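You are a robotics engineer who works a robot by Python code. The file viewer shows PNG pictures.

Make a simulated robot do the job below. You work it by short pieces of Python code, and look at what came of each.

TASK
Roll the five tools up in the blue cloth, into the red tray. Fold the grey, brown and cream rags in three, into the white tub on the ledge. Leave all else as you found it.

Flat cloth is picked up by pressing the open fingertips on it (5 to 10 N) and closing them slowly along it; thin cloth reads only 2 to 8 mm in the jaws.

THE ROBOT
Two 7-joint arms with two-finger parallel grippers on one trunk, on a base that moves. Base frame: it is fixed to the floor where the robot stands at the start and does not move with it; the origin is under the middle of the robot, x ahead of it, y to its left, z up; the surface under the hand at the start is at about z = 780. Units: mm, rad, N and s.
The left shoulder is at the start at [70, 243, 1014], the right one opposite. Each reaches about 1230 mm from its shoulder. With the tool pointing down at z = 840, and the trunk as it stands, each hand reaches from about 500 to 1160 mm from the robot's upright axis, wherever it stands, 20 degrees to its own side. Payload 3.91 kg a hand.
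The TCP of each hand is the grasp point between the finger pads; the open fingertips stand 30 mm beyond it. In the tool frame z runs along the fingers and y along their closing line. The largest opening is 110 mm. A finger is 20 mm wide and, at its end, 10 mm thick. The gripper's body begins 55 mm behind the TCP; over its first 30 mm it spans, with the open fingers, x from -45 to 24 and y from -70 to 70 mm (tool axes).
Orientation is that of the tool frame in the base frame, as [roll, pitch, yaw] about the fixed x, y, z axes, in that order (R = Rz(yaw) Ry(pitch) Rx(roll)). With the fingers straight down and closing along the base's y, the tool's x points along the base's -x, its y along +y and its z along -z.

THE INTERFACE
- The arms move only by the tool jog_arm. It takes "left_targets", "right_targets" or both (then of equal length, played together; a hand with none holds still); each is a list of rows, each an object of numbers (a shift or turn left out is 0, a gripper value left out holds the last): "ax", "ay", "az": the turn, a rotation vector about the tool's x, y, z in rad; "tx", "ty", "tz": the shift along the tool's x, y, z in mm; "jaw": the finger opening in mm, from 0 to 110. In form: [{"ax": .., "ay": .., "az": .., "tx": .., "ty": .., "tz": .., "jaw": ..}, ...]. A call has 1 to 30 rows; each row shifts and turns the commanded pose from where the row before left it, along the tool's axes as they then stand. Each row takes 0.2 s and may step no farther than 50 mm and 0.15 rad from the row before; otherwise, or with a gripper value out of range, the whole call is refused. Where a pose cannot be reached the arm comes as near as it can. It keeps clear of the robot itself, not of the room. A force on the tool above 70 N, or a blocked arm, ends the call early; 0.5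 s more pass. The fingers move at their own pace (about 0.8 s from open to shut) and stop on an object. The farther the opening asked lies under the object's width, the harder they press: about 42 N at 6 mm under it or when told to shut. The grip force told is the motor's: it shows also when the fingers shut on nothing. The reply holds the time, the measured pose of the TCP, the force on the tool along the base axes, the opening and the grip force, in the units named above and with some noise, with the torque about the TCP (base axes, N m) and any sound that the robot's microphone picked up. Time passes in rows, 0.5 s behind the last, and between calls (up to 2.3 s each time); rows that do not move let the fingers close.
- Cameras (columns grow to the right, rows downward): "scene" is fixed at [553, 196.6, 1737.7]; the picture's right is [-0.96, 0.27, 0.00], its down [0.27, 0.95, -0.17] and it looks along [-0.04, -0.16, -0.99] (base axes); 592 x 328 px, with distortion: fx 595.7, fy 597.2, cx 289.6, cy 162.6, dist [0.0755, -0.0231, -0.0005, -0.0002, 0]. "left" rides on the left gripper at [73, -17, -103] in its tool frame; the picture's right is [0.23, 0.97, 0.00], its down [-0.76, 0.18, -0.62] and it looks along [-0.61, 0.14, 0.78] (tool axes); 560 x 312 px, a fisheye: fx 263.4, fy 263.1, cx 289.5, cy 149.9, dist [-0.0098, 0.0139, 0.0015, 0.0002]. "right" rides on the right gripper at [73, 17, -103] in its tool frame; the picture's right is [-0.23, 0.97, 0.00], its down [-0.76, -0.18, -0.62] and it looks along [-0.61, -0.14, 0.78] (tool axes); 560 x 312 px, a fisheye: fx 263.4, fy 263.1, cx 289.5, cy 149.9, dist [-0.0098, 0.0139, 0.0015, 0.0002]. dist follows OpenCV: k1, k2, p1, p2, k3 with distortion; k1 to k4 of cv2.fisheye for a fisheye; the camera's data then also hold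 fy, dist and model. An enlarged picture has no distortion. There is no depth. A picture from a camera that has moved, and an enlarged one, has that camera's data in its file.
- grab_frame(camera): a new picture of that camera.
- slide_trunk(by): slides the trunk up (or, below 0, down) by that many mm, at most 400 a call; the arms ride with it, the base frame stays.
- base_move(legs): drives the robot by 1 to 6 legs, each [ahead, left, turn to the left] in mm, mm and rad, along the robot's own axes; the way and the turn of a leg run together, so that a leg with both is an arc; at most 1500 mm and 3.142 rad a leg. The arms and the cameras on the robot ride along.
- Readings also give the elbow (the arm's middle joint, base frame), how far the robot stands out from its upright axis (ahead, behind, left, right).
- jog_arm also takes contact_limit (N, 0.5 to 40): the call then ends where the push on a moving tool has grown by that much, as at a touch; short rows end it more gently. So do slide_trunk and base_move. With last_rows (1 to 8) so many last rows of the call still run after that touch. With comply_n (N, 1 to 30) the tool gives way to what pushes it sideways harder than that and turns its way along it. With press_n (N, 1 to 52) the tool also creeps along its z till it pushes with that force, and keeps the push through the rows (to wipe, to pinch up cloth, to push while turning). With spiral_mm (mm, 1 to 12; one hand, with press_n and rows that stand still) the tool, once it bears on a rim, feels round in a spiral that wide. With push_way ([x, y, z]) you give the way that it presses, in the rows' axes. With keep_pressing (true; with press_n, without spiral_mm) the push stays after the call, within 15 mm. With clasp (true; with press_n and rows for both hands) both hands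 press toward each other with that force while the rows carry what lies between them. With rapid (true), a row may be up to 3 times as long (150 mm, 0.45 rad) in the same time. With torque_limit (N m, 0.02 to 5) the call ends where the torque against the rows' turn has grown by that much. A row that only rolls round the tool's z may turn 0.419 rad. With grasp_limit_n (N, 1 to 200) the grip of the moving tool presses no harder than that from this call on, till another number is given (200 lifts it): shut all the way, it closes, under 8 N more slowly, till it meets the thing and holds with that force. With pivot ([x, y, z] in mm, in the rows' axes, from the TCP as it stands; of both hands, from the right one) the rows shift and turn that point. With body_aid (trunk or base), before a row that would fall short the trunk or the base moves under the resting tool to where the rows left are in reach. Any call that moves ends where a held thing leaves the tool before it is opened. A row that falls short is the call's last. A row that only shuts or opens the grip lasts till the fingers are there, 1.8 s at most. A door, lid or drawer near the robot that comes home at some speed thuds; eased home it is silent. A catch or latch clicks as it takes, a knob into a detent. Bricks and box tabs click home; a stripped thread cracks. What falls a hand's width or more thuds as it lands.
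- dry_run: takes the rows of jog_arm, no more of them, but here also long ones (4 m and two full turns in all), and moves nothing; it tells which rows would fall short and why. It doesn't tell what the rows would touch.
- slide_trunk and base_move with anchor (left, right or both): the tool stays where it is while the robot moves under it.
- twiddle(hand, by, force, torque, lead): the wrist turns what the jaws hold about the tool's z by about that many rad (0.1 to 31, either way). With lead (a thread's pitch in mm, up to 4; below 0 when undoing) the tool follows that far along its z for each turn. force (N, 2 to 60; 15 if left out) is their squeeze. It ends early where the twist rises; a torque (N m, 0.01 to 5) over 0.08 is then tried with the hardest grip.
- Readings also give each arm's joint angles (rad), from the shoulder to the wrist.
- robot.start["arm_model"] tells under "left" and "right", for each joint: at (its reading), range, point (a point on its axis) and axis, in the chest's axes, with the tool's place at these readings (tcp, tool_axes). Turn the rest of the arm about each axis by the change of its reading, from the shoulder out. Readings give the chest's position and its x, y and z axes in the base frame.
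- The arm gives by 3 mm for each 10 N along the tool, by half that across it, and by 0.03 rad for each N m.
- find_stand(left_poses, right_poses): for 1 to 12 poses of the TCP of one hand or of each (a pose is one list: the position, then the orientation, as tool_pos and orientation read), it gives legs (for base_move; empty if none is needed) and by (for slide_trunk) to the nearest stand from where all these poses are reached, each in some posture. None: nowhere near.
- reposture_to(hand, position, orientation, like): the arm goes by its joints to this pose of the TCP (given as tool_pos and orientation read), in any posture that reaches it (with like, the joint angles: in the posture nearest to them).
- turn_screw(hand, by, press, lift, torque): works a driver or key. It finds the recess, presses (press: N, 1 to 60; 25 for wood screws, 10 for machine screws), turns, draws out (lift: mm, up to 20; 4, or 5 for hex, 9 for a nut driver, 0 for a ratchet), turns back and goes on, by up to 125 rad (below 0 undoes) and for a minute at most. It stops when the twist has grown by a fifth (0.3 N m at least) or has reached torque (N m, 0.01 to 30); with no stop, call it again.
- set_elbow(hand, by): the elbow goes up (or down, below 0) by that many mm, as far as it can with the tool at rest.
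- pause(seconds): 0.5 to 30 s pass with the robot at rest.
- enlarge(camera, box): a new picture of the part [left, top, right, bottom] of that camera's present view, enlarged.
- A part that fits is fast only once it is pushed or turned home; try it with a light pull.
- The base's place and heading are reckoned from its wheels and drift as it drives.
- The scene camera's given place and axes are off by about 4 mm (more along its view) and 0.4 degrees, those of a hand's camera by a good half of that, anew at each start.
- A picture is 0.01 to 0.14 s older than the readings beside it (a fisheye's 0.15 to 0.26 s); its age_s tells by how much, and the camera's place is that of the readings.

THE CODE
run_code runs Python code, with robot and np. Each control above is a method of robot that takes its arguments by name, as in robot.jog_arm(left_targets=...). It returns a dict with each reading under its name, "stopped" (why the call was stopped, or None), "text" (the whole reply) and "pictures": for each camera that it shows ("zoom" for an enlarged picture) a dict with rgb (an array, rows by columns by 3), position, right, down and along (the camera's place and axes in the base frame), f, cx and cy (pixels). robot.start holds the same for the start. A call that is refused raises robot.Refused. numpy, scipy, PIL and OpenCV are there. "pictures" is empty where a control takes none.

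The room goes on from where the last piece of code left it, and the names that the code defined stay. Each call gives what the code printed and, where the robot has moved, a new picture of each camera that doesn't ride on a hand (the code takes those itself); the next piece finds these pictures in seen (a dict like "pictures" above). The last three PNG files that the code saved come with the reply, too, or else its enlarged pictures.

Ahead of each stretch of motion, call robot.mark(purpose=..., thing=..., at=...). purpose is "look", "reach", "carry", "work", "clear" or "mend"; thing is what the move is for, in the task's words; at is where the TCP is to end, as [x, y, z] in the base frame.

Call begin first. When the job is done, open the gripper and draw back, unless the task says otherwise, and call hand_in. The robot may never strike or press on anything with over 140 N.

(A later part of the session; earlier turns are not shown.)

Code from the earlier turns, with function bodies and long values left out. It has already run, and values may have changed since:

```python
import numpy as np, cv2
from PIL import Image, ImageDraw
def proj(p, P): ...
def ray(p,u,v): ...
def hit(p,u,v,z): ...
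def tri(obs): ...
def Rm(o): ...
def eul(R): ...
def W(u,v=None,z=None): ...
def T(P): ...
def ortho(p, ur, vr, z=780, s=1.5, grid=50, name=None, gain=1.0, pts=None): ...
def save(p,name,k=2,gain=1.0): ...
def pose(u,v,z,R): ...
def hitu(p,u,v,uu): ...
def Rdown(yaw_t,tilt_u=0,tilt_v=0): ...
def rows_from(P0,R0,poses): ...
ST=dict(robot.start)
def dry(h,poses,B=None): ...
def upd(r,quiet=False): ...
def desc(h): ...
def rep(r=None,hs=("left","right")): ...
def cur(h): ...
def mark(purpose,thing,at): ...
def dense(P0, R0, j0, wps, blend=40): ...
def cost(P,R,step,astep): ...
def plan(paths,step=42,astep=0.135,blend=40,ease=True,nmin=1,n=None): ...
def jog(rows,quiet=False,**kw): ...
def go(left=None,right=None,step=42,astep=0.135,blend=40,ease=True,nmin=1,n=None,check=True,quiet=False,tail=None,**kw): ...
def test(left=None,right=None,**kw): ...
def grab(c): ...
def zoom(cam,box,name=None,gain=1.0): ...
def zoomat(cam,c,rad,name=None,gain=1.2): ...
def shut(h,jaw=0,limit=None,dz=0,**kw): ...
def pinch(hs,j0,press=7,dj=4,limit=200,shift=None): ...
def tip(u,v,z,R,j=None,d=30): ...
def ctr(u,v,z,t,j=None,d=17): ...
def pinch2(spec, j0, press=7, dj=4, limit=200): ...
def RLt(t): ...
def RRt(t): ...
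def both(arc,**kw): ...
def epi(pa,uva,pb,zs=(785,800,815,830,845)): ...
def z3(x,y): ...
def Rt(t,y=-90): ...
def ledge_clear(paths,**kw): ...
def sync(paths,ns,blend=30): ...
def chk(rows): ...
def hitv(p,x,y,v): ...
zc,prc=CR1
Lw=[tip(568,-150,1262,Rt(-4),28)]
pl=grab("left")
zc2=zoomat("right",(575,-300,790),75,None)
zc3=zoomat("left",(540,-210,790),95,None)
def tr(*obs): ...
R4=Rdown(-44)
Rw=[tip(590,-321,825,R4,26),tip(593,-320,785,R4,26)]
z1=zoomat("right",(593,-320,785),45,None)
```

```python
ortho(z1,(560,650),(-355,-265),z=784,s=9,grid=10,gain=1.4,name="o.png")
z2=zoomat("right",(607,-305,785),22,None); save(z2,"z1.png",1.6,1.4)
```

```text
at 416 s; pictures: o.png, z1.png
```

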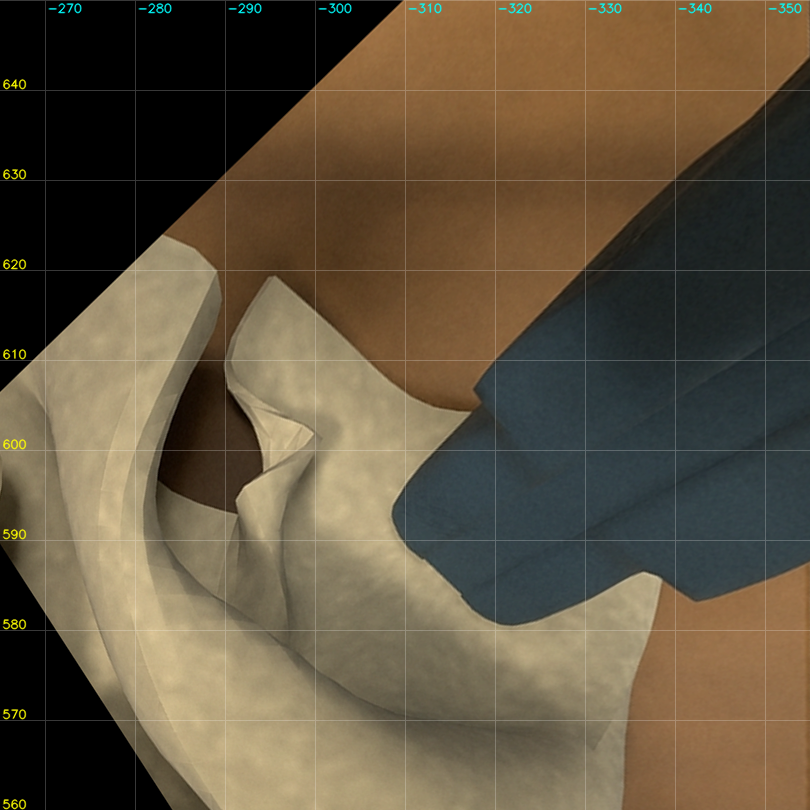

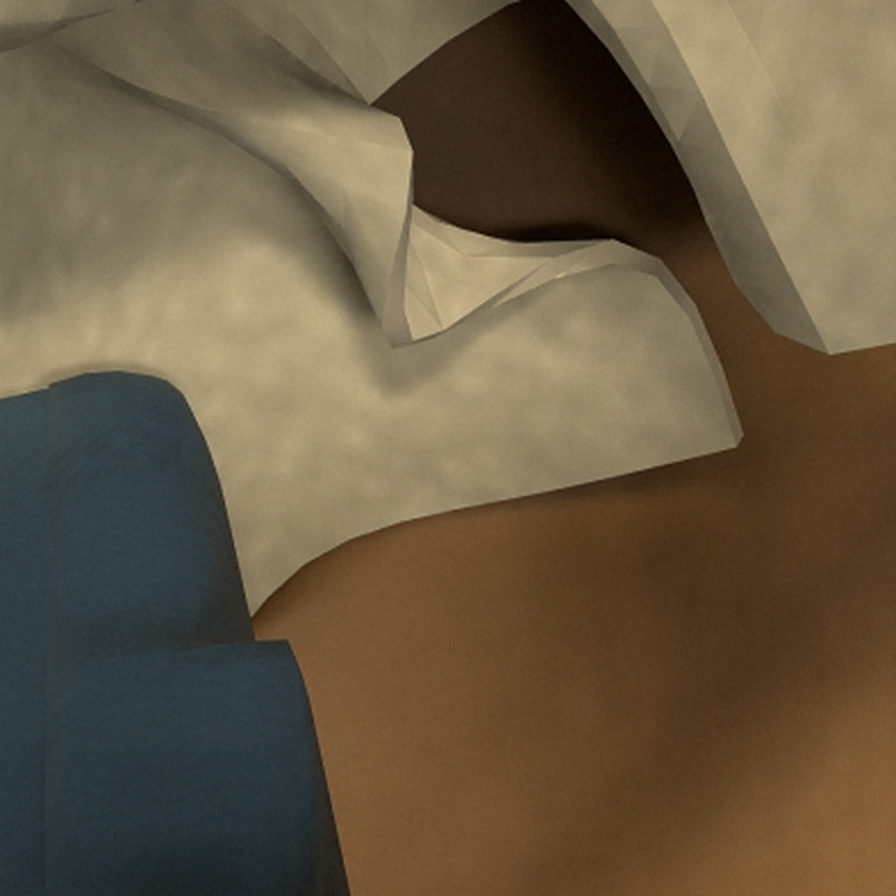

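```python
mark("reach","cream rag",(582,-205,812))
R3c=Rdown(12)
Rw=[tip(594,-321,812,R4,14),tip(605,-365,832,Rdown(-70),30),tip(610,-385,835,Rdown(-90),30)]
Lw=[tip(570,-152,875,Rdown(-62),30),tip(577,-175,840,Rdown(-10),30),tip(582,-205,815,R3c,30)]
print(ledge_clear({"left":Lw,"right":Rw},blend=15))
rows=sync({"left":Lw,"right":Rw},[4,7,5])
if chk(rows): jog(rows)
zl=zoomat("left",(580,-205,782),50,None); save(zl,"z1.png",1.4,1.2)
ortho(zl,(540,630),(-255,-165),z=782,s=8,grid=10,gain=1.3,name="o.png")
```

```text
{'left': (np.float64(42.2), [570.0, -152.0, 1095.0], (0, 0, -190)), 'right': (np.float64(43.6), [610.0, -385.0, 1055.0], (0, 0, -190))}
left 16 max step 8.7 max turn 0.13
right 16 max step 8.9 max turn 0.07
every row is in reach
t= 420.0 stopped: None ["left joints allow a turn about the tool's z of: [4.538, -1.396]", "right joints allow a turn about the tool's z of: [3.665, -2.094]"]
   L uvz=[582.4, -204.9, 845.0] z=[0.0, -0.0, -1.0] x=[-0.98, -0.21, -0.0] jaw=30.4 gf=0.0 F=[0.1, -0.3, -0.2] q=[1.52, 0.2, -1.47, 1.66, 1.51, -1.66, 1.68] elb=[486.0, 290.0, 996.0]
   R uvz=[609.8, -385.4, 861.9] z=[-0.0, 0.0, -1.0] x=[-0.01, 1.0, 0.0] jaw=31.0 gf=0.0 F=[-0.5, -0.2, 0.1] q=[1.76, 1.06, -1.74, 1.88, -1.49, 1.54, -0.78] elb=[225.0, -713.0, 1071.0]
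at 420 s; pictures: scene, z1.png, o.png
```

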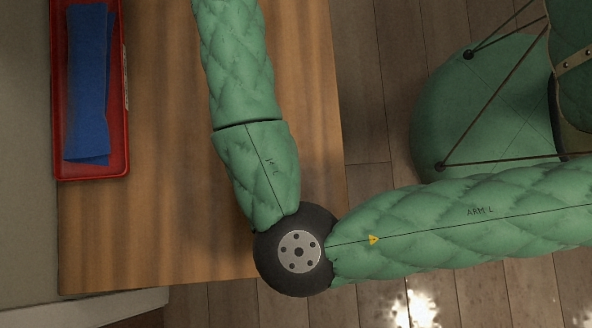

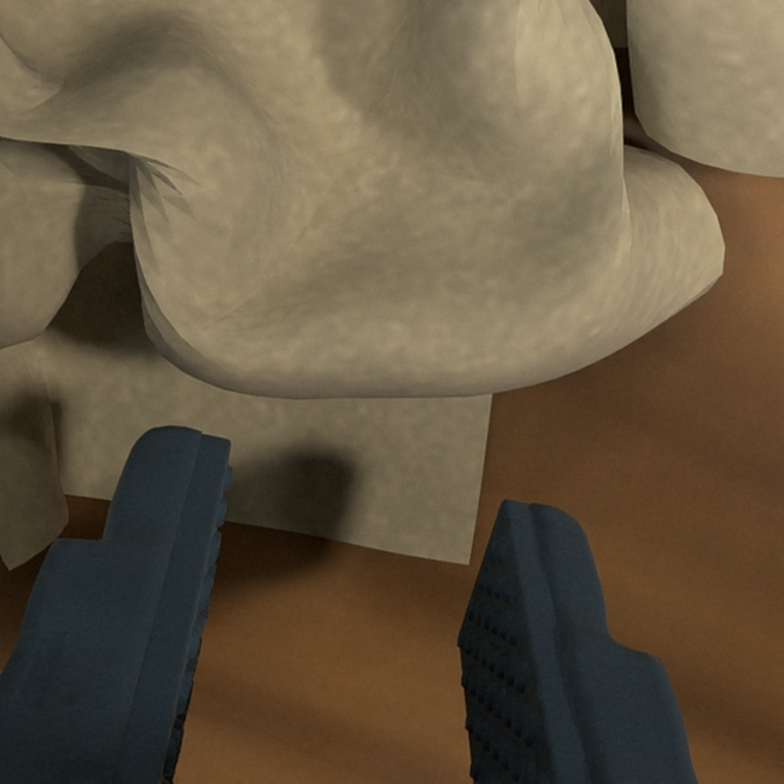

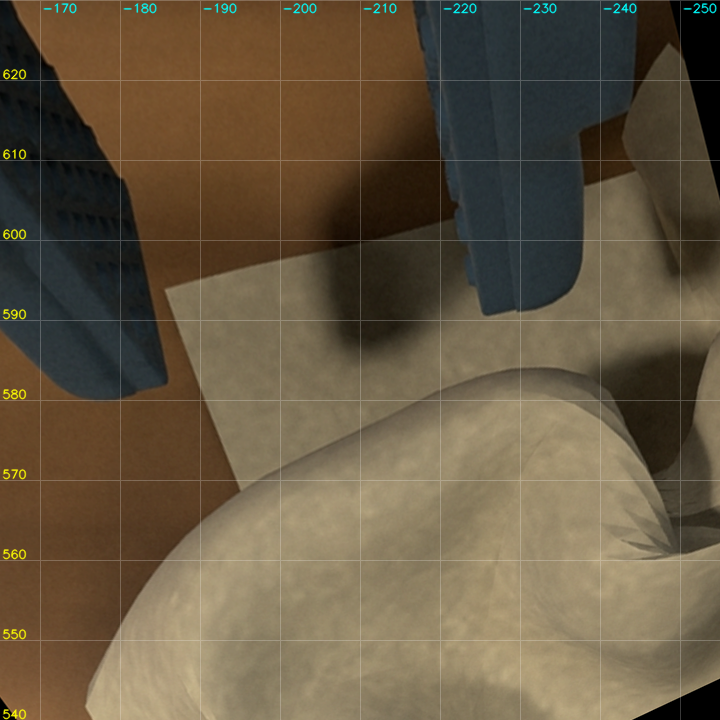

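```python
go(left=[tip(586,-210,784,R3c,30)],step=16)
if not ST["stopped"]:
    pinch2({"left":0},j0=30,press=9,dj=3)
zl=zoomat("left",(585,-210,782),50,None); save(zl,"z1.png",1.4,1.2)
```

```text
t= 421.1 stopped: None ["left joints allow a turn about the tool's z of: [4.538, -1.396]"]
   L uvz=[585.2, -210.2, 813.6] z=[-0.0, 0.0, -1.0] x=[-0.98, -0.21, 0.0] jaw=30.4 gf=0.1 F=[0.1, -0.4, -0.1] q=[1.48, 0.18, -1.48, 1.64, 1.48, -1.64, 1.67] elb=[485.0, 285.0, 978.0]
t= 429.6 stopped: None ["left joints allow a turn about the tool's z of: [4.538, -1.396]"]
   L uvz=[585.8, -210.7, 811.7] z=[-0.0, 0.0, -1.0] x=[-0.98, -0.2, 0.0] jaw=2.8 gf=6.2 F=[-0.2, 0.6, 10.7] q=[1.48, 0.18, -1.48, 1.63, 1.48, -1.64, 1.66] elb=[485.0, 284.0, 975.0]
at 430 s; pictures: scene, z1.png
```

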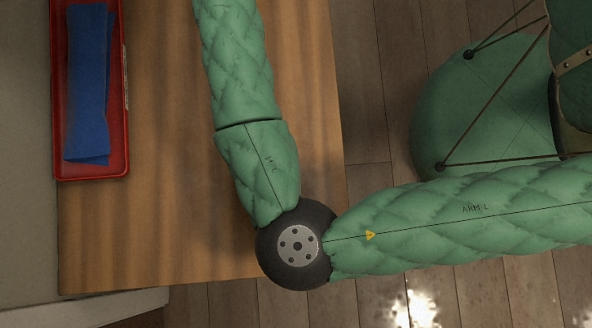

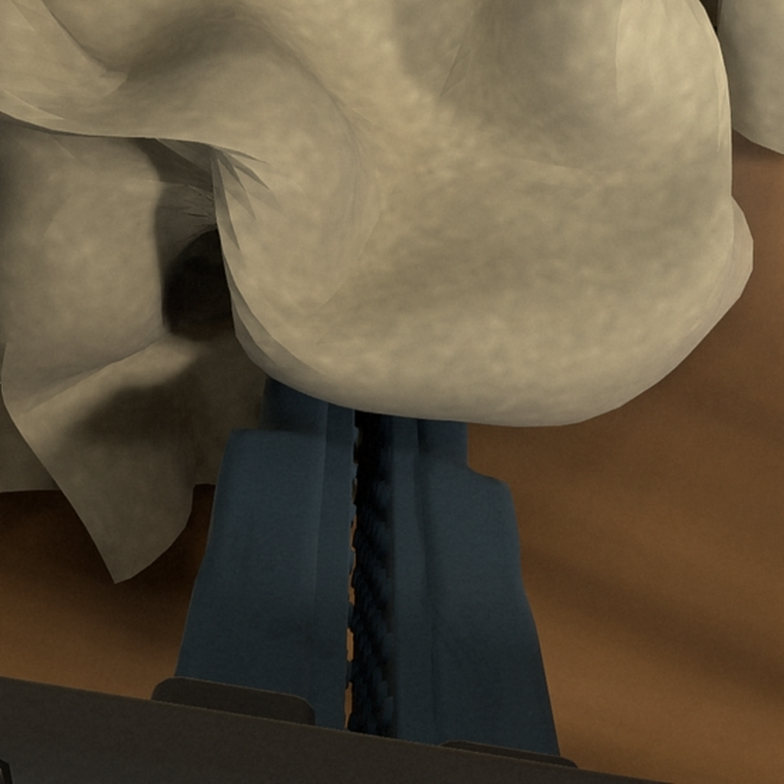

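```python
Lw=[tip(592,-185,840,Rdown(10,0,-6)),tip(610,-70,915,Rdown(4,0,-14)),tip(615,90,905,Rdown(0,0,-10)),tip(615,215,830,Rdown(0,0,-4))]
Rw=[tip(608,-380,842,Rt(-2),30),tip(600,-340,870,Rt(-8),30),tip(595,-230,880,Rt(-8),30),tip(595,-110,875,Rt(-6),30)]
print(ledge_clear({"left":Lw,"right":Rw},blend=15))
rows=sync({"left":Lw,"right":Rw},[4,6,6,7])
if chk(rows):
    mark("carry","cream rag",(613,215,860))
    jog(rows)
zs=zoom("scene",[130,10,350,260],None); save(zs,"z1.png",2,1.1)
pr=grab("right"); save(pr,"r.png",1.6,1.0)
pl=grab("left"); save(pl,"l.png",1.6,1.0)
```

```text
{'left': (np.float64(36.7), [567.0, 13.0, 1125.0], (0, 0, -190)), 'right': (np.float64(41.0), [572.0, -112.0, 1094.0], (0, 0, -190))}
left 23 max step 28.9 max turn 0.029
right 23 max step 21.1 max turn 0.017
every row is in reach
t= 435.4 stopped: None ["left joints allow a turn about the tool's z of: [4.014, -1.92]", "right joints allow a turn about the tool's z of: [3.316, -2.618]"]
   L uvz=[610.8, 216.0, 855.8] z=[0.07, 0.0, -1.0] x=[-1.0, -0.0, -0.07] jaw=2.8 gf=5.7 F=[0.1, -0.4, -0.3] q=[1.51, 0.92, -1.43, 1.96, 1.5, -1.64, 1.06] elb=[312.0, 631.0, 1003.0]
   R uvz=[592.9, -109.4, 904.2] z=[0.11, -0.01, -0.99] x=[0.01, 1.0, -0.0] jaw=31.0 gf=0.0 F=[-0.1, 0.3, 0.0] q=[1.79, 0.68, -1.68, 1.96, -1.52, 1.5, -0.31] elb=[370.0, -571.0, 1112.0]
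at 435 s; pictures: scene, z1.png, r.png, l.png
```

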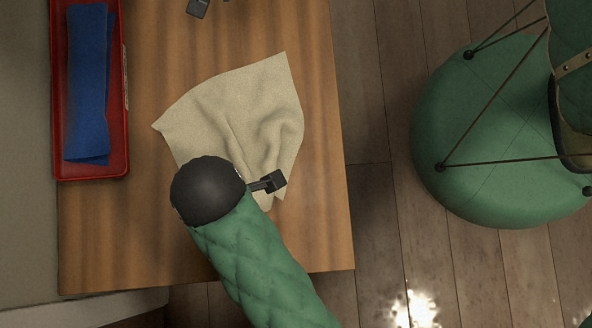

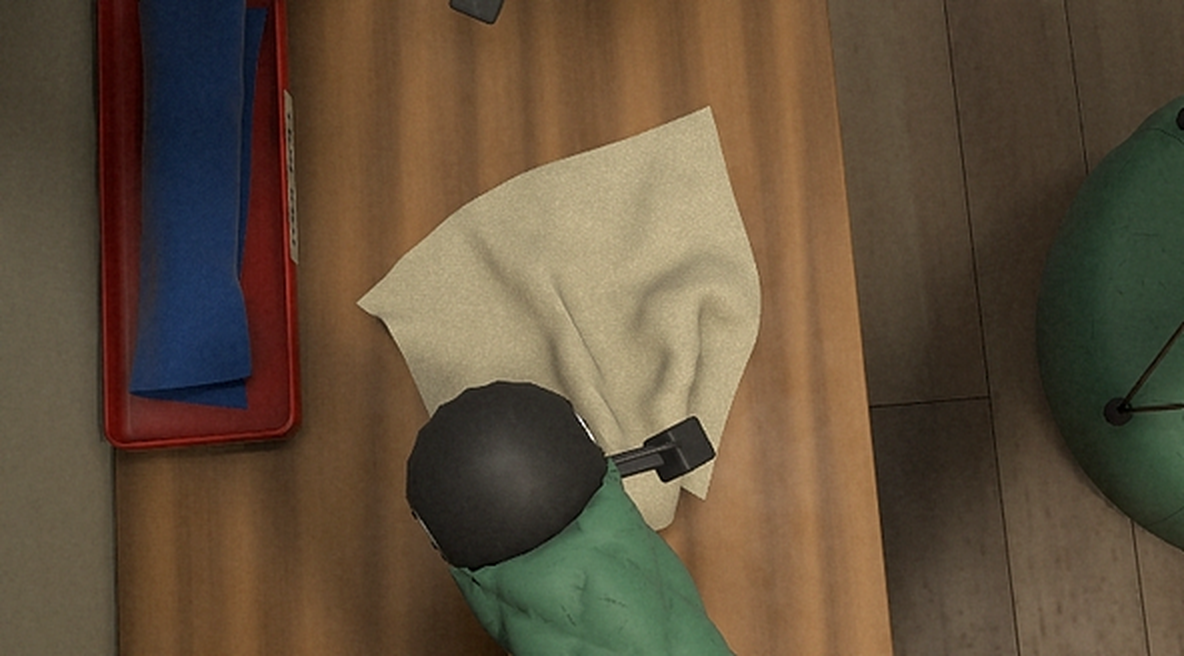

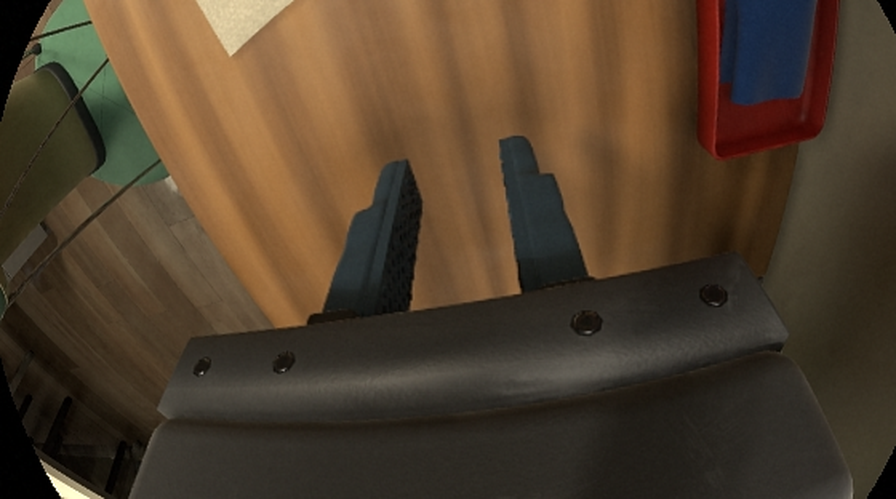

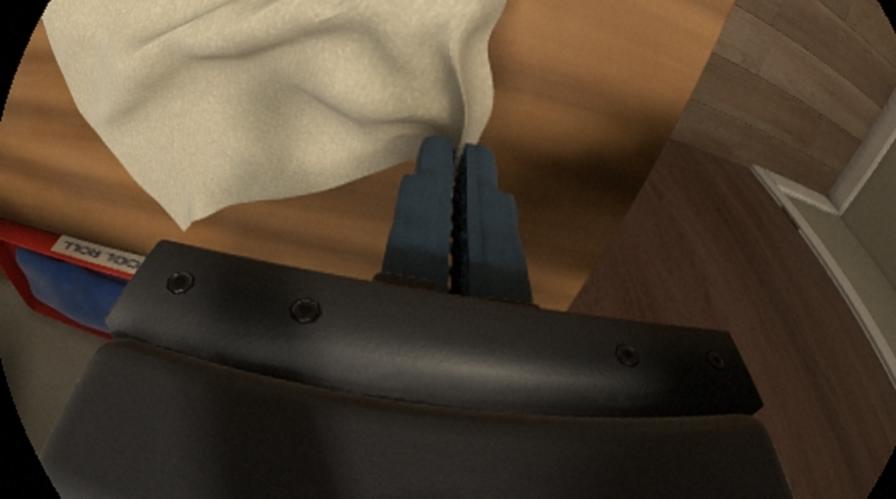

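```python
a=ortho(zs,(440,760),(-80,280),z=782,s=2.6,grid=20,gain=1.1,name="o.png")
zl=zoomat("left",(690,70,782),60,None); save(zl,"z1.png",1.5,1.2)
ortho(zl,(640,740),(20,130),z=782,s=7,grid=10,gain=1.3,name="o2.png")
```

```text
at 435 s; pictures: o.png, z1.png, o2.png
```

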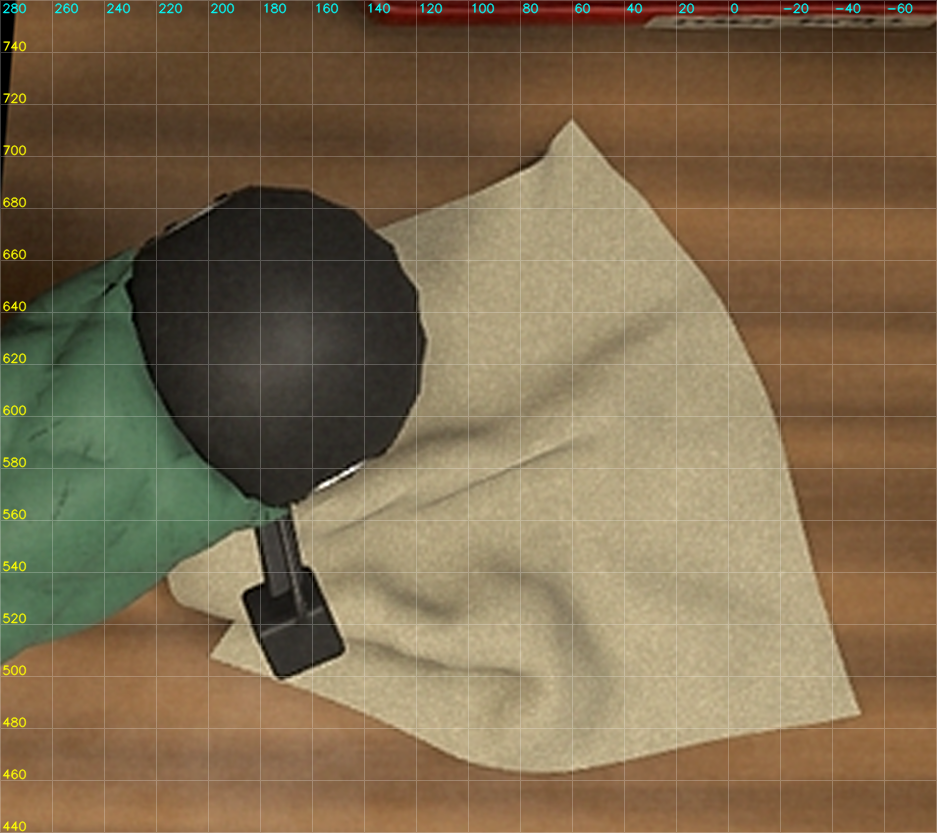

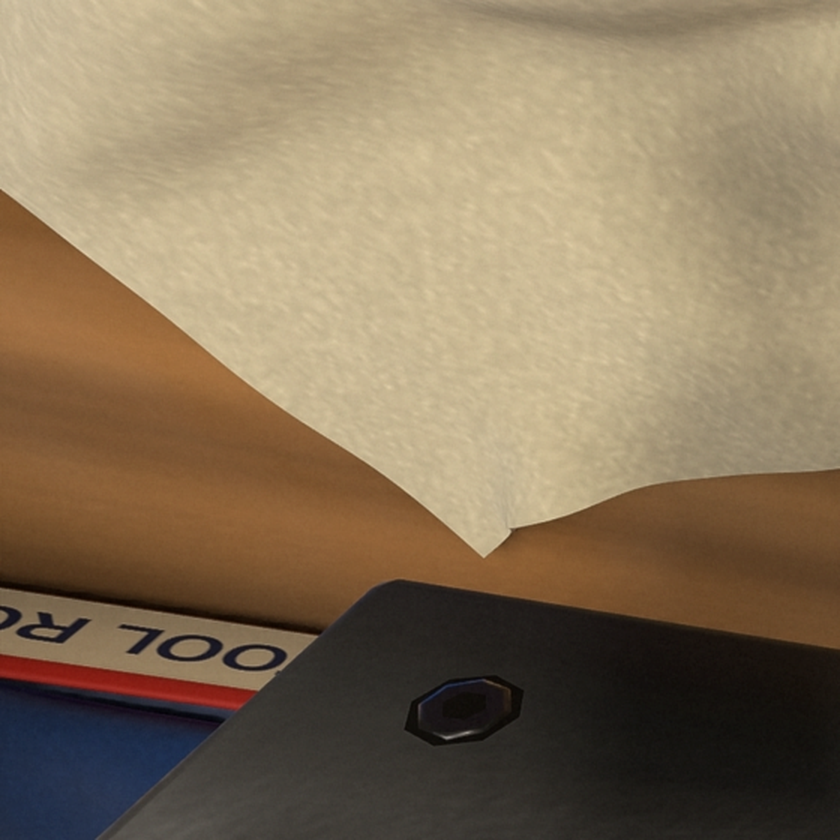

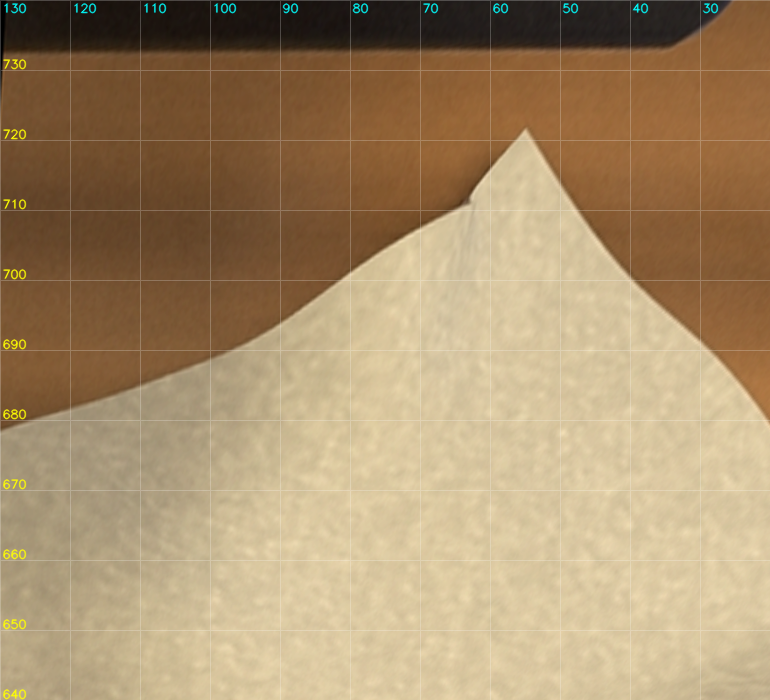

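```python
mark("carry","cream rag",(614,244,820))
rows=sync({"left":[tip(615,236,806,Rdown(-8)),tip(614,244,790,Rdown(-14))]},[2,2]); rows["left"].append(dict(jaw=30))
jog(rows)
mark("reach","cream rag",(660,120,812))
Lw=[tip(616,243,828,Rdown(-34),31),tip(640,195,848,Rdown(-95),31),tip(660,122,826,Rdown(-155),31)]
Rw=[tip(580,-95,872,Rdown(-100,0,-4),31),tip(525,-30,855,Rdown(-135),31),tip(487,28,824,Rdown(-168),31)]
rows=sync({"left":Lw,"right":Rw},[3,8,8])
if chk(rows): jog(rows)
pl=grab("left"); pr=grab("right")
zs=zoom("scene",[130,10,350,260],None); save(zs,"z1.png",2,1.1)
a=ortho(pl,(600,760),(20,200),z=782,s=4,grid=10,gain=1.1)
b=ortho(pr,(430,590),(-80,100),z=782,s=4,grid=10,gain=1.1)
Image.fromarray(np.hstack([a,b])).save("o.png")
```

```text
t= 437.2 stopped: None ["left joints allow a turn about the tool's z of: [3.665, -2.269]"]
   L uvz=[613.9, 243.4, 819.1] z=[0.0, -0.01, -1.0] x=[-0.97, 0.24, -0.0] jaw=29.8 gf=0.0 F=[-0.0, -0.5, -0.1] q=[1.46, 0.94, -1.44, 1.92, 1.52, -1.62, 0.75] elb=[300.0, 641.0, 987.0]
left 19 max step 16.1 max turn 0.133
right 19 max step 11.6 max turn 0.077
every row is in reach
t= 441.4 stopped: None ["left joints allow a turn about the tool's z of: [1.222, -4.538]", "right joints allow a turn about the tool's z of: [2.269, -4.189]"]
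   L uvz=[660.8, 122.2, 855.4] z=[-0.0, 0.0, -1.0] x=[0.91, 0.42, -0.0] jaw=29.8 gf=0.1 F=[0.1, -0.2, -0.2] q=[1.52, 0.7, -1.44, 1.78, 1.55, -1.68, -1.61] elb=[389.0, 544.0, 1003.0]
   R uvz=[487.2, 28.3, 853.9] z=[-0.0, 0.0, -1.0] x=[0.98, 0.2, -0.0] jaw=31.0 gf=0.1 F=[-0.0, 0.2, 0.1] q=[1.79, 0.45, -1.74, 2.04, -1.44, 1.41, 1.34] elb=[428.0, -466.0, 1123.0]
at 441 s; pictures: scene, z1.png, o.png
```

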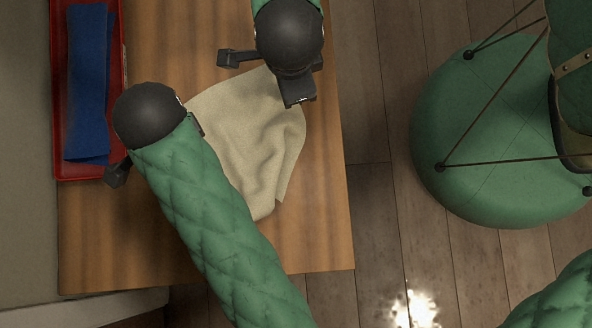

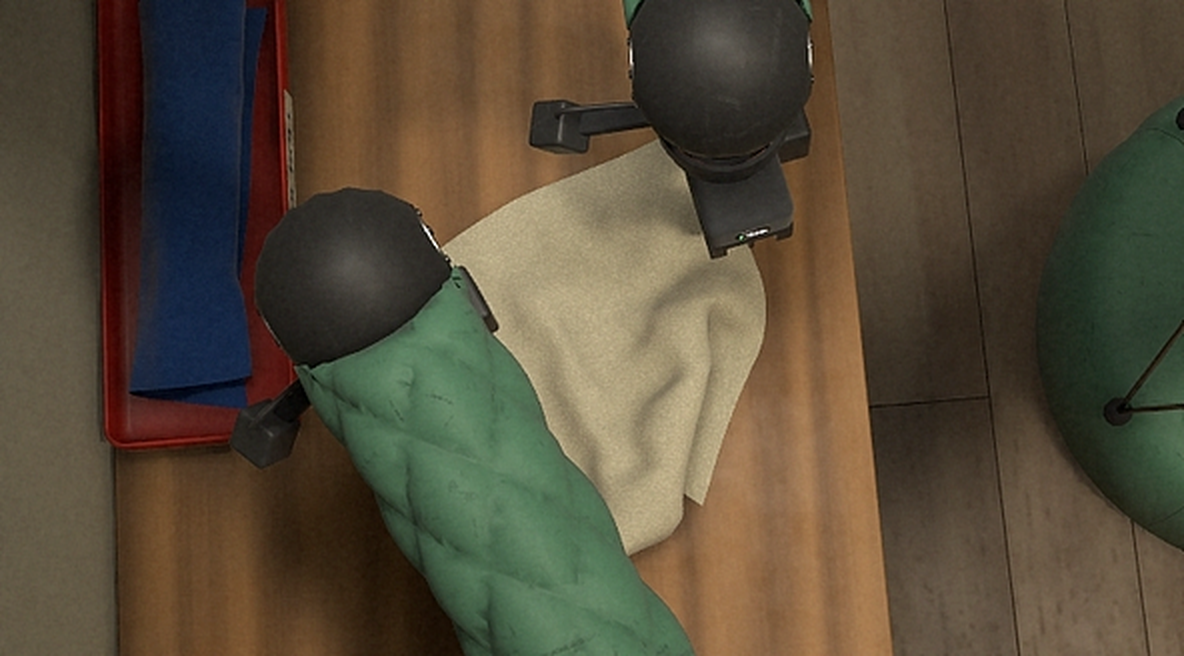

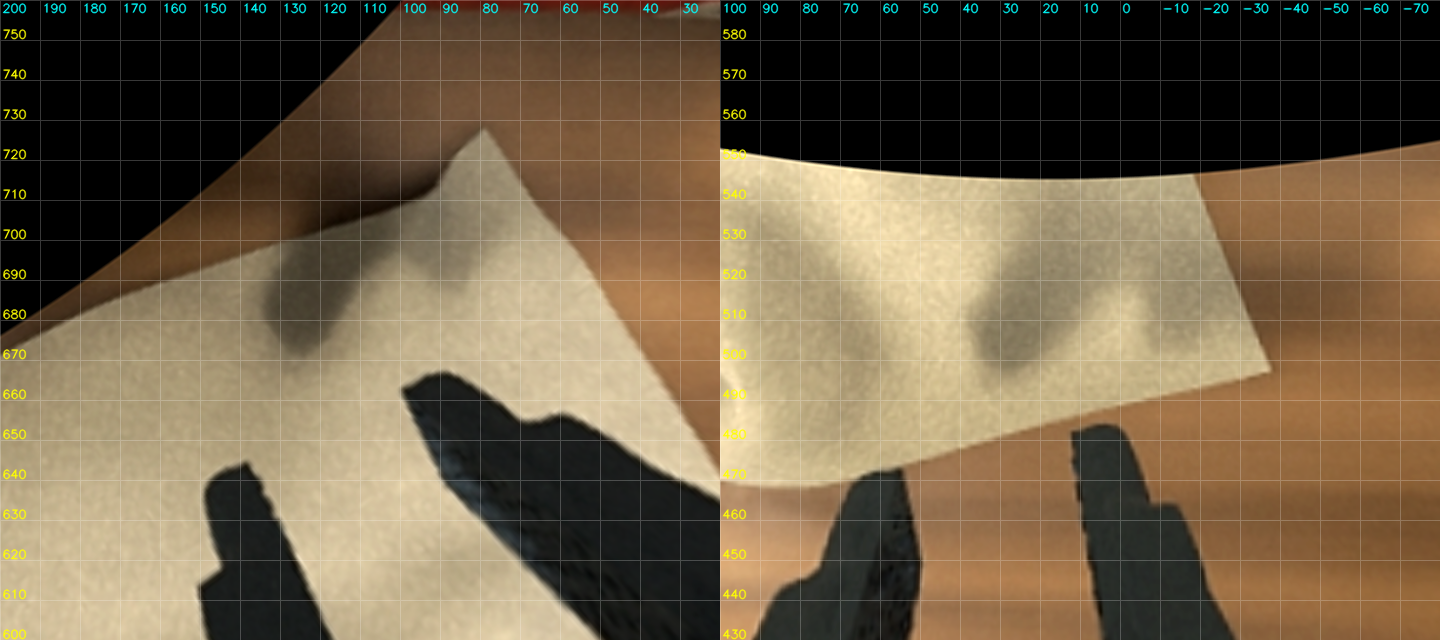

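```python
RL,RR=Rdown(-161),Rdown(-165)
go(left=[tip(674,141,802,RL,32),tip(676,143,783.5,RL,32)],right=[tip(494.5,43,802,RR,32),tip(495.4,44.6,783.5,RR,32)],step=16,blend=8)
if not ST["stopped"]:
    pinch2({"left":0,"right":0},j0=32,press=9,dj=3)
pl=grab("left"); pr=grab("right")
save(pl,"l.png",1.6,1.1); save(pr,"r.png",1.6,1.1)
```

```text
t= 442.9 stopped: None ["left joints allow a turn about the tool's z of: [1.222, -4.712]", "right joints allow a turn about the tool's z of: [1.745, -4.189]"]
   L uvz=[676.0, 143.5, 813.6] z=[0.0, -0.0, -1.0] x=[0.94, 0.33, 0.0] jaw=32.8 gf=0.0 F=[0.3, -0.4, 0.0] q=[1.49, 0.72, -1.47, 1.75, 1.51, -1.62, -1.77] elb=[381.0, 553.0, 987.0]
   R uvz=[495.1, 44.2, 813.9] z=[0.0, 0.01, -1.0] x=[0.97, 0.26, 0.0] jaw=31.0 gf=0.1 F=[0.0, 0.5, 0.0] q=[1.74, 0.42, -1.77, 2.01, -1.5, 1.38, 1.29] elb=[440.0, -449.0, 1098.0]
t= 447.3 stopped: None ["left joints allow a turn about the tool's z of: [1.222, -4.712]", "right joints allow a turn about the tool's z of: [1.745, -4.189]"]
   L uvz=[675.9, 143.1, 811.7] z=[0.0, -0.0, -1.0] x=[0.94, 0.33, 0.0] jaw=2.2 gf=41.5 F=[-0.2, 0.7, 8.5] q=[1.48, 0.72, -1.47, 1.75, 1.5, -1.62, -1.77] elb=[381.0, 553.0, 984.0]
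   R uvz=[495.3, 44.3, 812.0] z=[0.0, -0.0, -1.0] x=[0.96, 0.26, 0.0] jaw=2.0 gf=42.2 F=[-0.1, 0.3, 8.6] q=[1.74, 0.42, -1.77, 2.01, -1.5, 1.39, 1.29] elb=[440.0, -447.0, 1096.0]
at 447 s; pictures: scene, l.png, r.png
```

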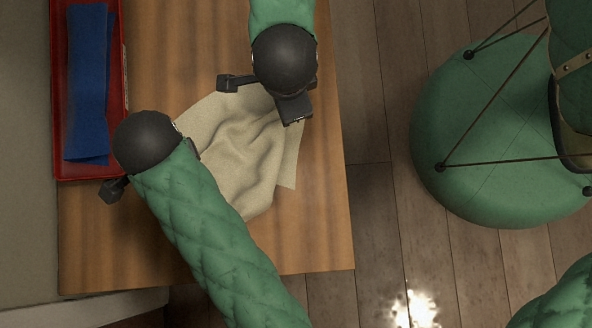

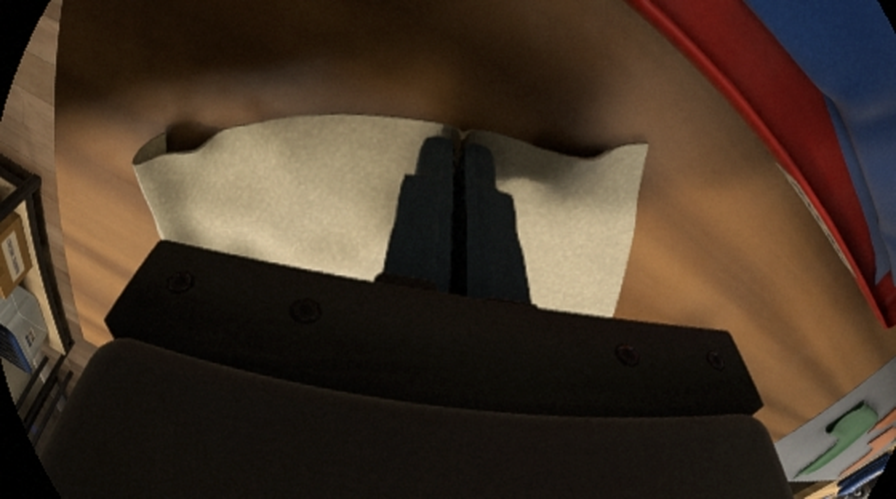

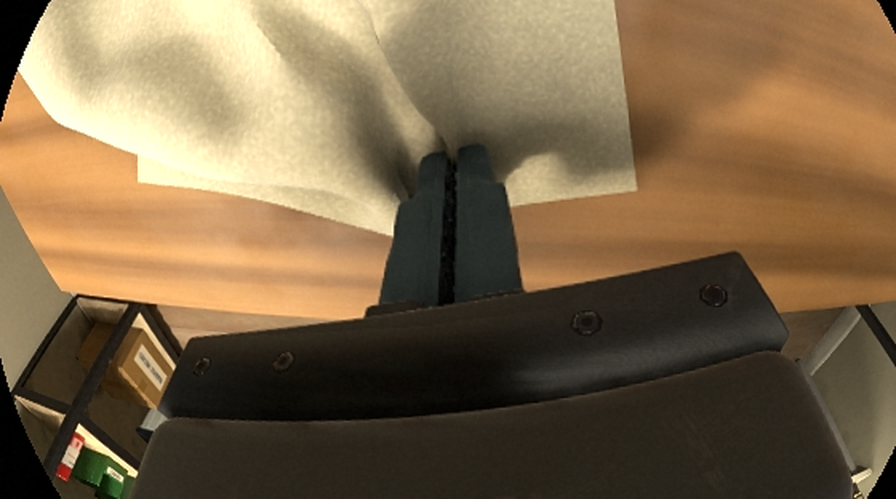

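```python
Lw=[];Rw=[]
for cu,cv,h,z,s,y,t in[(580,86,38,860,208,-149,-3),(560,20,65,975,210,-117,-15),(548,-80,85,997,211,-96,-27),(548,-177,90,1002,212,-90,-32)]:
    d=np.array([np.cos(np.radians(h)),np.sin(np.radians(h))])*s/2
    Lw.append(tip(cu+d[0],cv+d[1],z,Rdown(y,0,t))); Rw.append(tip(cu-d[0],cv-d[1],z,Rdown(y,0,t)))
print(ledge_clear({"left":Lw,"right":Rw},blend=10))
rows=sync({"left":Lw,"right":Rw},[5,6,5,6])
if chk(rows):
    mark("carry","cream rag",(532,-71,1397))
    jog(rows)
    if not ST["stopped"]: upd(robot.slide_trunk(by=370))
pl=grab("left"); pr=grab("right")
zr=zoom("right",[150,0,330,135],None); save(zr,"z1.png",1.6,1.1)
zl=zoom("left",[170,0,330,140],None); save(zl,"z2.png",1.6,1.2)
zr2=zoom("right",[0,0,200,312],None); save(zr2,"z3.png",1.6,1.2)
```

```text
{'left': (np.float64(64.2), [593.0, 28.0, 1103.0], (-45, 60, -85)), 'right': (np.float64(89.3), [538.0, 4.0, 1093.0], (73, 17, -115))}
left 22 max step 26.4 max turn 0.099
right 22 max step 28.6 max turn 0.099
every row is in reach
t= 452.9 stopped: None ["left joints allow a turn about the tool's z of: [2.967, -2.967]", "right joints allow a turn about the tool's z of: [3.316, -2.618]"]
   L uvz=[531.5, -72.5, 1023.1] z=[0.52, 0.0, -0.85] x=[0.01, 1.0, 0.01] jaw=2.2 gf=42.3 F=[0.3, -0.4, -0.5] q=[1.73, 0.44, -1.38, 2.09, 1.26, -1.77, 0.02] elb=[447.0, 423.0, 1105.0]
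   R uvz=[531.5, -285.0, 1021.6] z=[0.53, 0.01, -0.85] x=[0.0, 1.0, 0.01] jaw=2.0 gf=42.1 F=[-0.6, 0.3, -0.2] q=[1.97, 1.1, -1.64, 2.26, -1.76, 1.44, -0.4] elb=[190.0, -724.0, 1127.0]
t= 458.1 stopped: None []
   L uvz=[532.8, -73.4, 1392.6] z=[0.52, 0.0, -0.85] x=[0.01, 1.0, 0.01] jaw=2.2 gf=42.5 F=[0.2, -0.4, -0.4] q=[1.73, 0.45, -1.38, 2.1, 1.26, -1.77, 0.02] elb=[446.0, 423.0, 1476.0]
   R uvz=[532.4, -285.5, 1390.9] z=[0.53, 0.01, -0.85] x=[0.0, 1.0, 0.01] jaw=2.0 gf=41.6 F=[-0.4, 0.0, -0.4] q=[1.99, 1.1, -1.66, 2.27, -1.76, 1.44, -0.4] elb=[188.0, -724.0, 1499.0]
at 459 s; pictures: scene, z1.png, z2.png, z3.png
```

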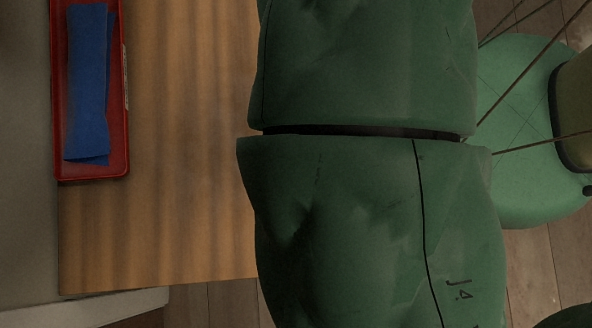

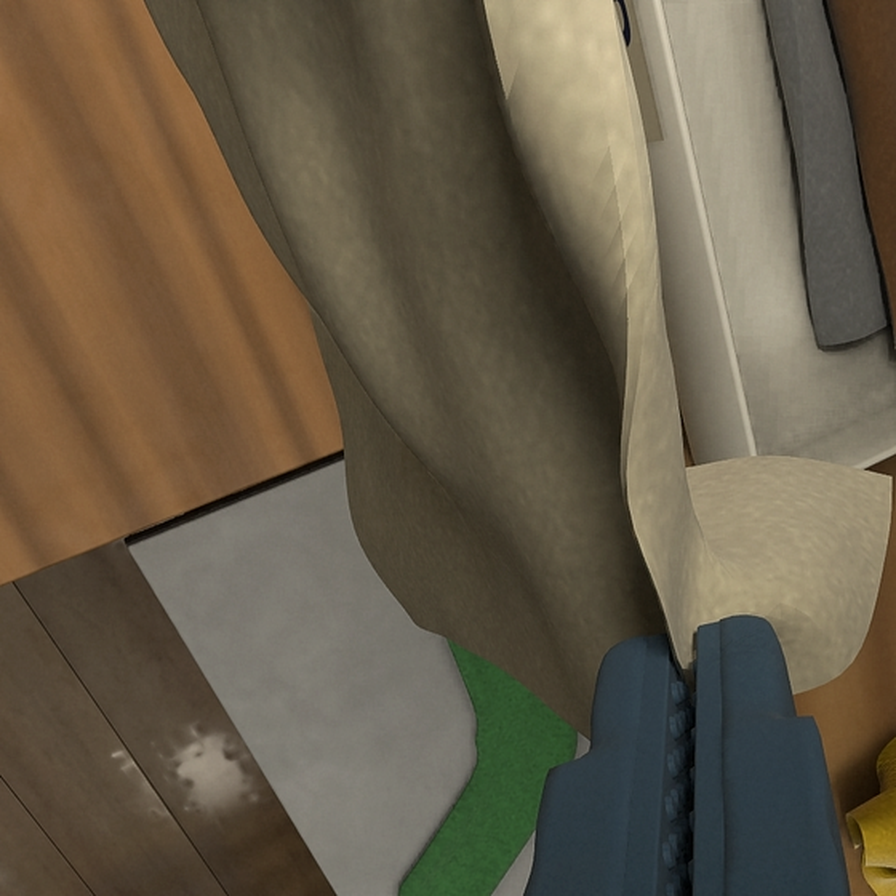

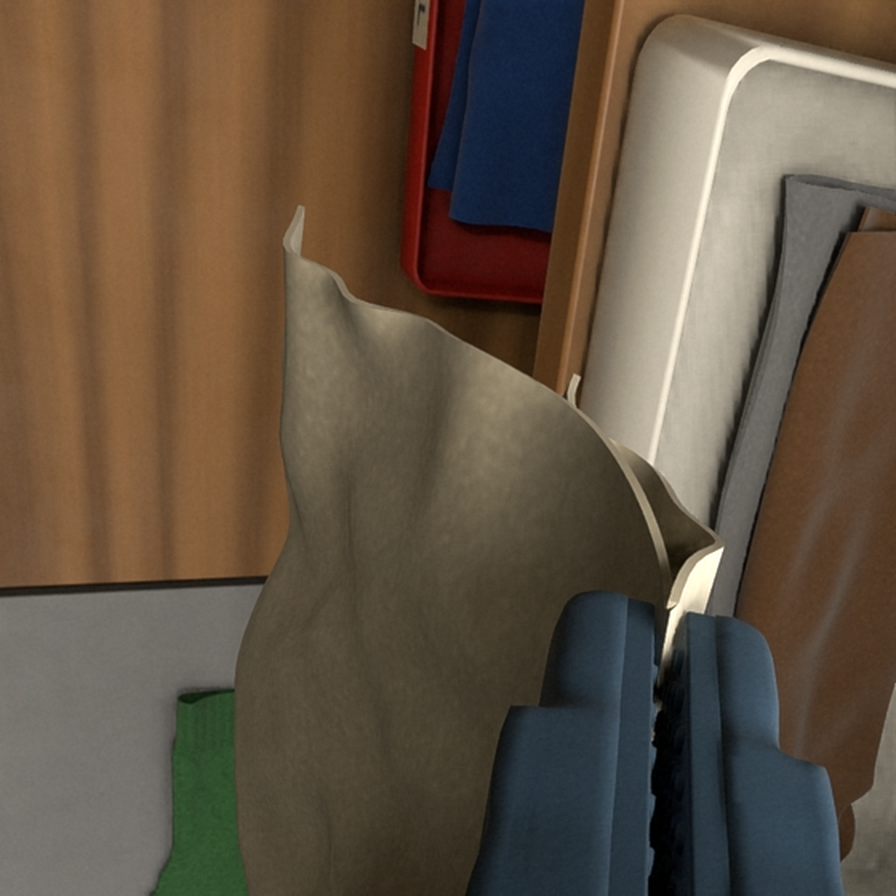

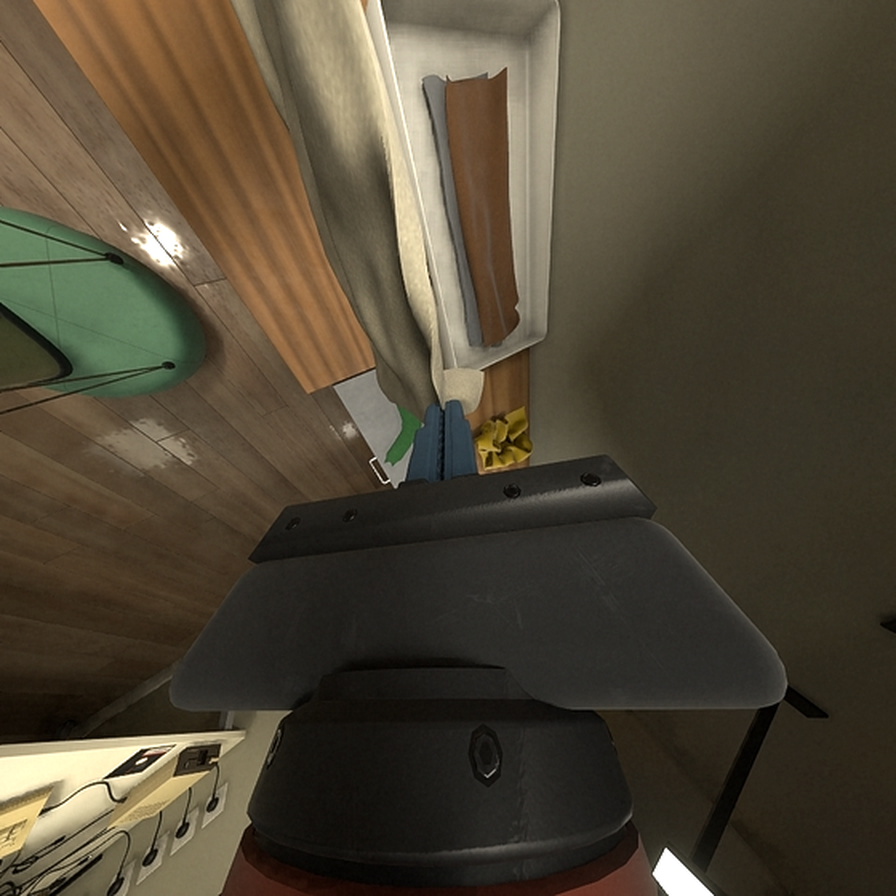

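```python
mark("work","cream rag",(532,-293,1391))
PL,RLc=cur("left"); PR,RRc=cur("right")
go(left=[(tuple(T(PL)+np.array([0,8,0])),RLc)],right=[(tuple(T(PR)+np.array([0,-8,0])),RRc)],n=5,ease=False,contact_limit=1.2)
zr=zoom("right",[170,0,370,150],None); save(zr,"z1.png",1.6,1.1)
zl=zoom("left",[170,0,330,140],None); save(zl,"z2.png",1.6,1.2)
```

```text
t= 460.0 stopped: stopped in row 5 (left hand): the force on the tool changed by as much as was asked; the commanded pose now lies on the row's line, as far along as the tool got ["left joints allow a turn about the tool's z of: [2.967, -2.967]", "right joints allow a turn about the tool's z of: [3.316, -2.618]", "stopped in row 5 (left hand): the force on the tool changed by as much as was asked; the commanded pose now lies on the row's line, as far along as the tool got"]
   L uvz=[532.6, -69.4, 1393.3] z=[0.52, 0.0, -0.85] x=[0.01, 1.0, 0.01] jaw=2.2 gf=41.7 F=[0.3, -1.8, -0.6] q=[1.73, 0.45, -1.38, 2.1, 1.26, -1.77, 0.02] elb=[445.0, 426.0, 1475.0]
   R uvz=[531.6, -289.3, 1391.4] z=[0.53, 0.01, -0.85] x=[0.0, 1.0, 0.01] jaw=2.0 gf=42.8 F=[-0.2, 1.7, -0.1] q=[1.98, 1.11, -1.65, 2.27, -1.76, 1.44, -0.4] elb=[186.0, -726.0, 1497.0]
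at 461 s; pictures: scene, z1.png, z2.png
```

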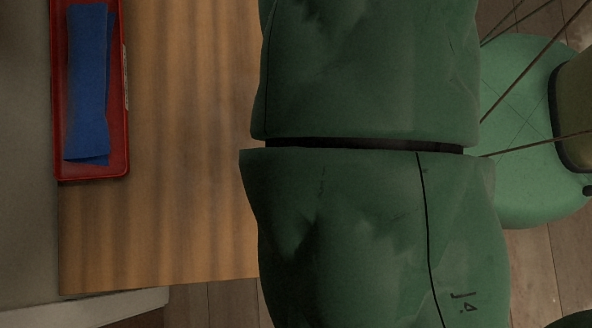

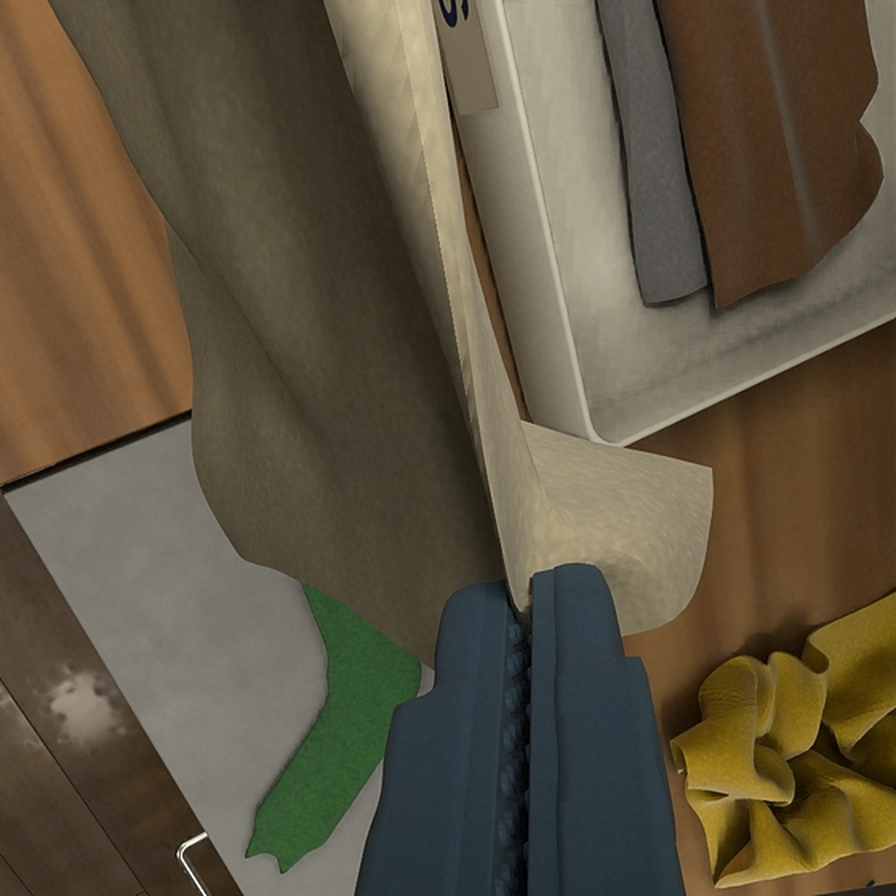

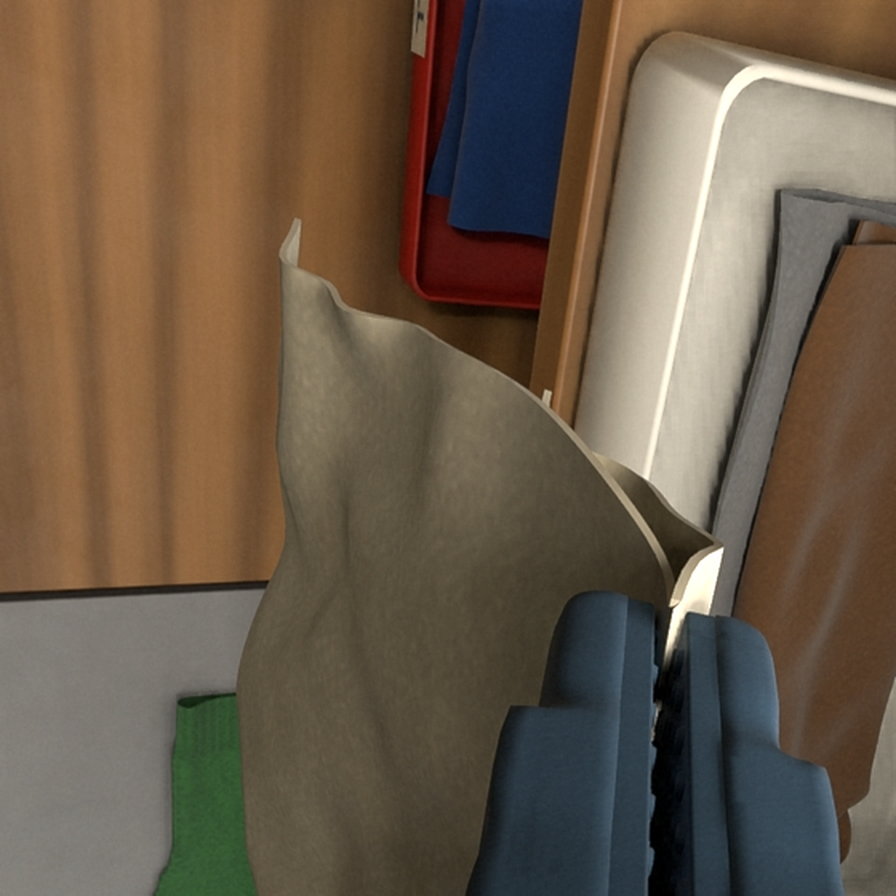

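```python
P,R=cur("right"); tp=T(P+30*R[:,2]); print("tips",tp.round(1))
for nm,(x,y) in {"corner":(712,467),"elbow":(690,605),"edge":(525,421),"long corner":(245,560)}.items():
    print(nm,[hitv(zr,x/1.6,y/1.6,v).tolist() for v in(-285,-295,-305,-312)])
P,R=cur("left"); tp=T(P+30*R[:,2]); print("tips",tp.round(1))
for nm,(x,y) in {"long corner":(297,220),"flap corner":(547,392)}.items():
    print(nm,[hitv(zl,x/1.6,y/1.6,v).tolist() for v in(-48,-53,-58)])
```

```text
tips [ 547.4 -289.  1365.9]
corner [[596.5, -285.0, 1347.9], [611.9, -295.0, 1327.1], [627.2, -305.0, 1306.4], [637.9, -312.0, 1291.9]]
elbow [[562.9, -285.0, 1384.1], [573.2, -295.0, 1368.7], [583.5, -305.0, 1353.3], [590.8, -312.0, 1342.6]]
edge [[593.8, -285.0, 1285.0], [608.7, -295.0, 1254.9], [623.6, -305.0, 1224.9], [634.1, -312.0, 1203.9]]
long corner [[522.4, -285.0, 1293.0], [526.7, -295.0, 1264.2], [531.0, -305.0, 1235.3], [534.1, -312.0, 1215.2]]
tips [ 548.3  -69.3 1367.7]
long corner [[539.5, -48.0, 1248.9], [546.8, -53.0, 1227.1], [554.0, -58.0, 1205.3]]
flap corner [[548.2, -48.0, 1324.4], [556.3, -53.0, 1310.0], [564.4, -58.0, 1295.6]]
at 461 s; pictures: none, as the robot has not moved
```

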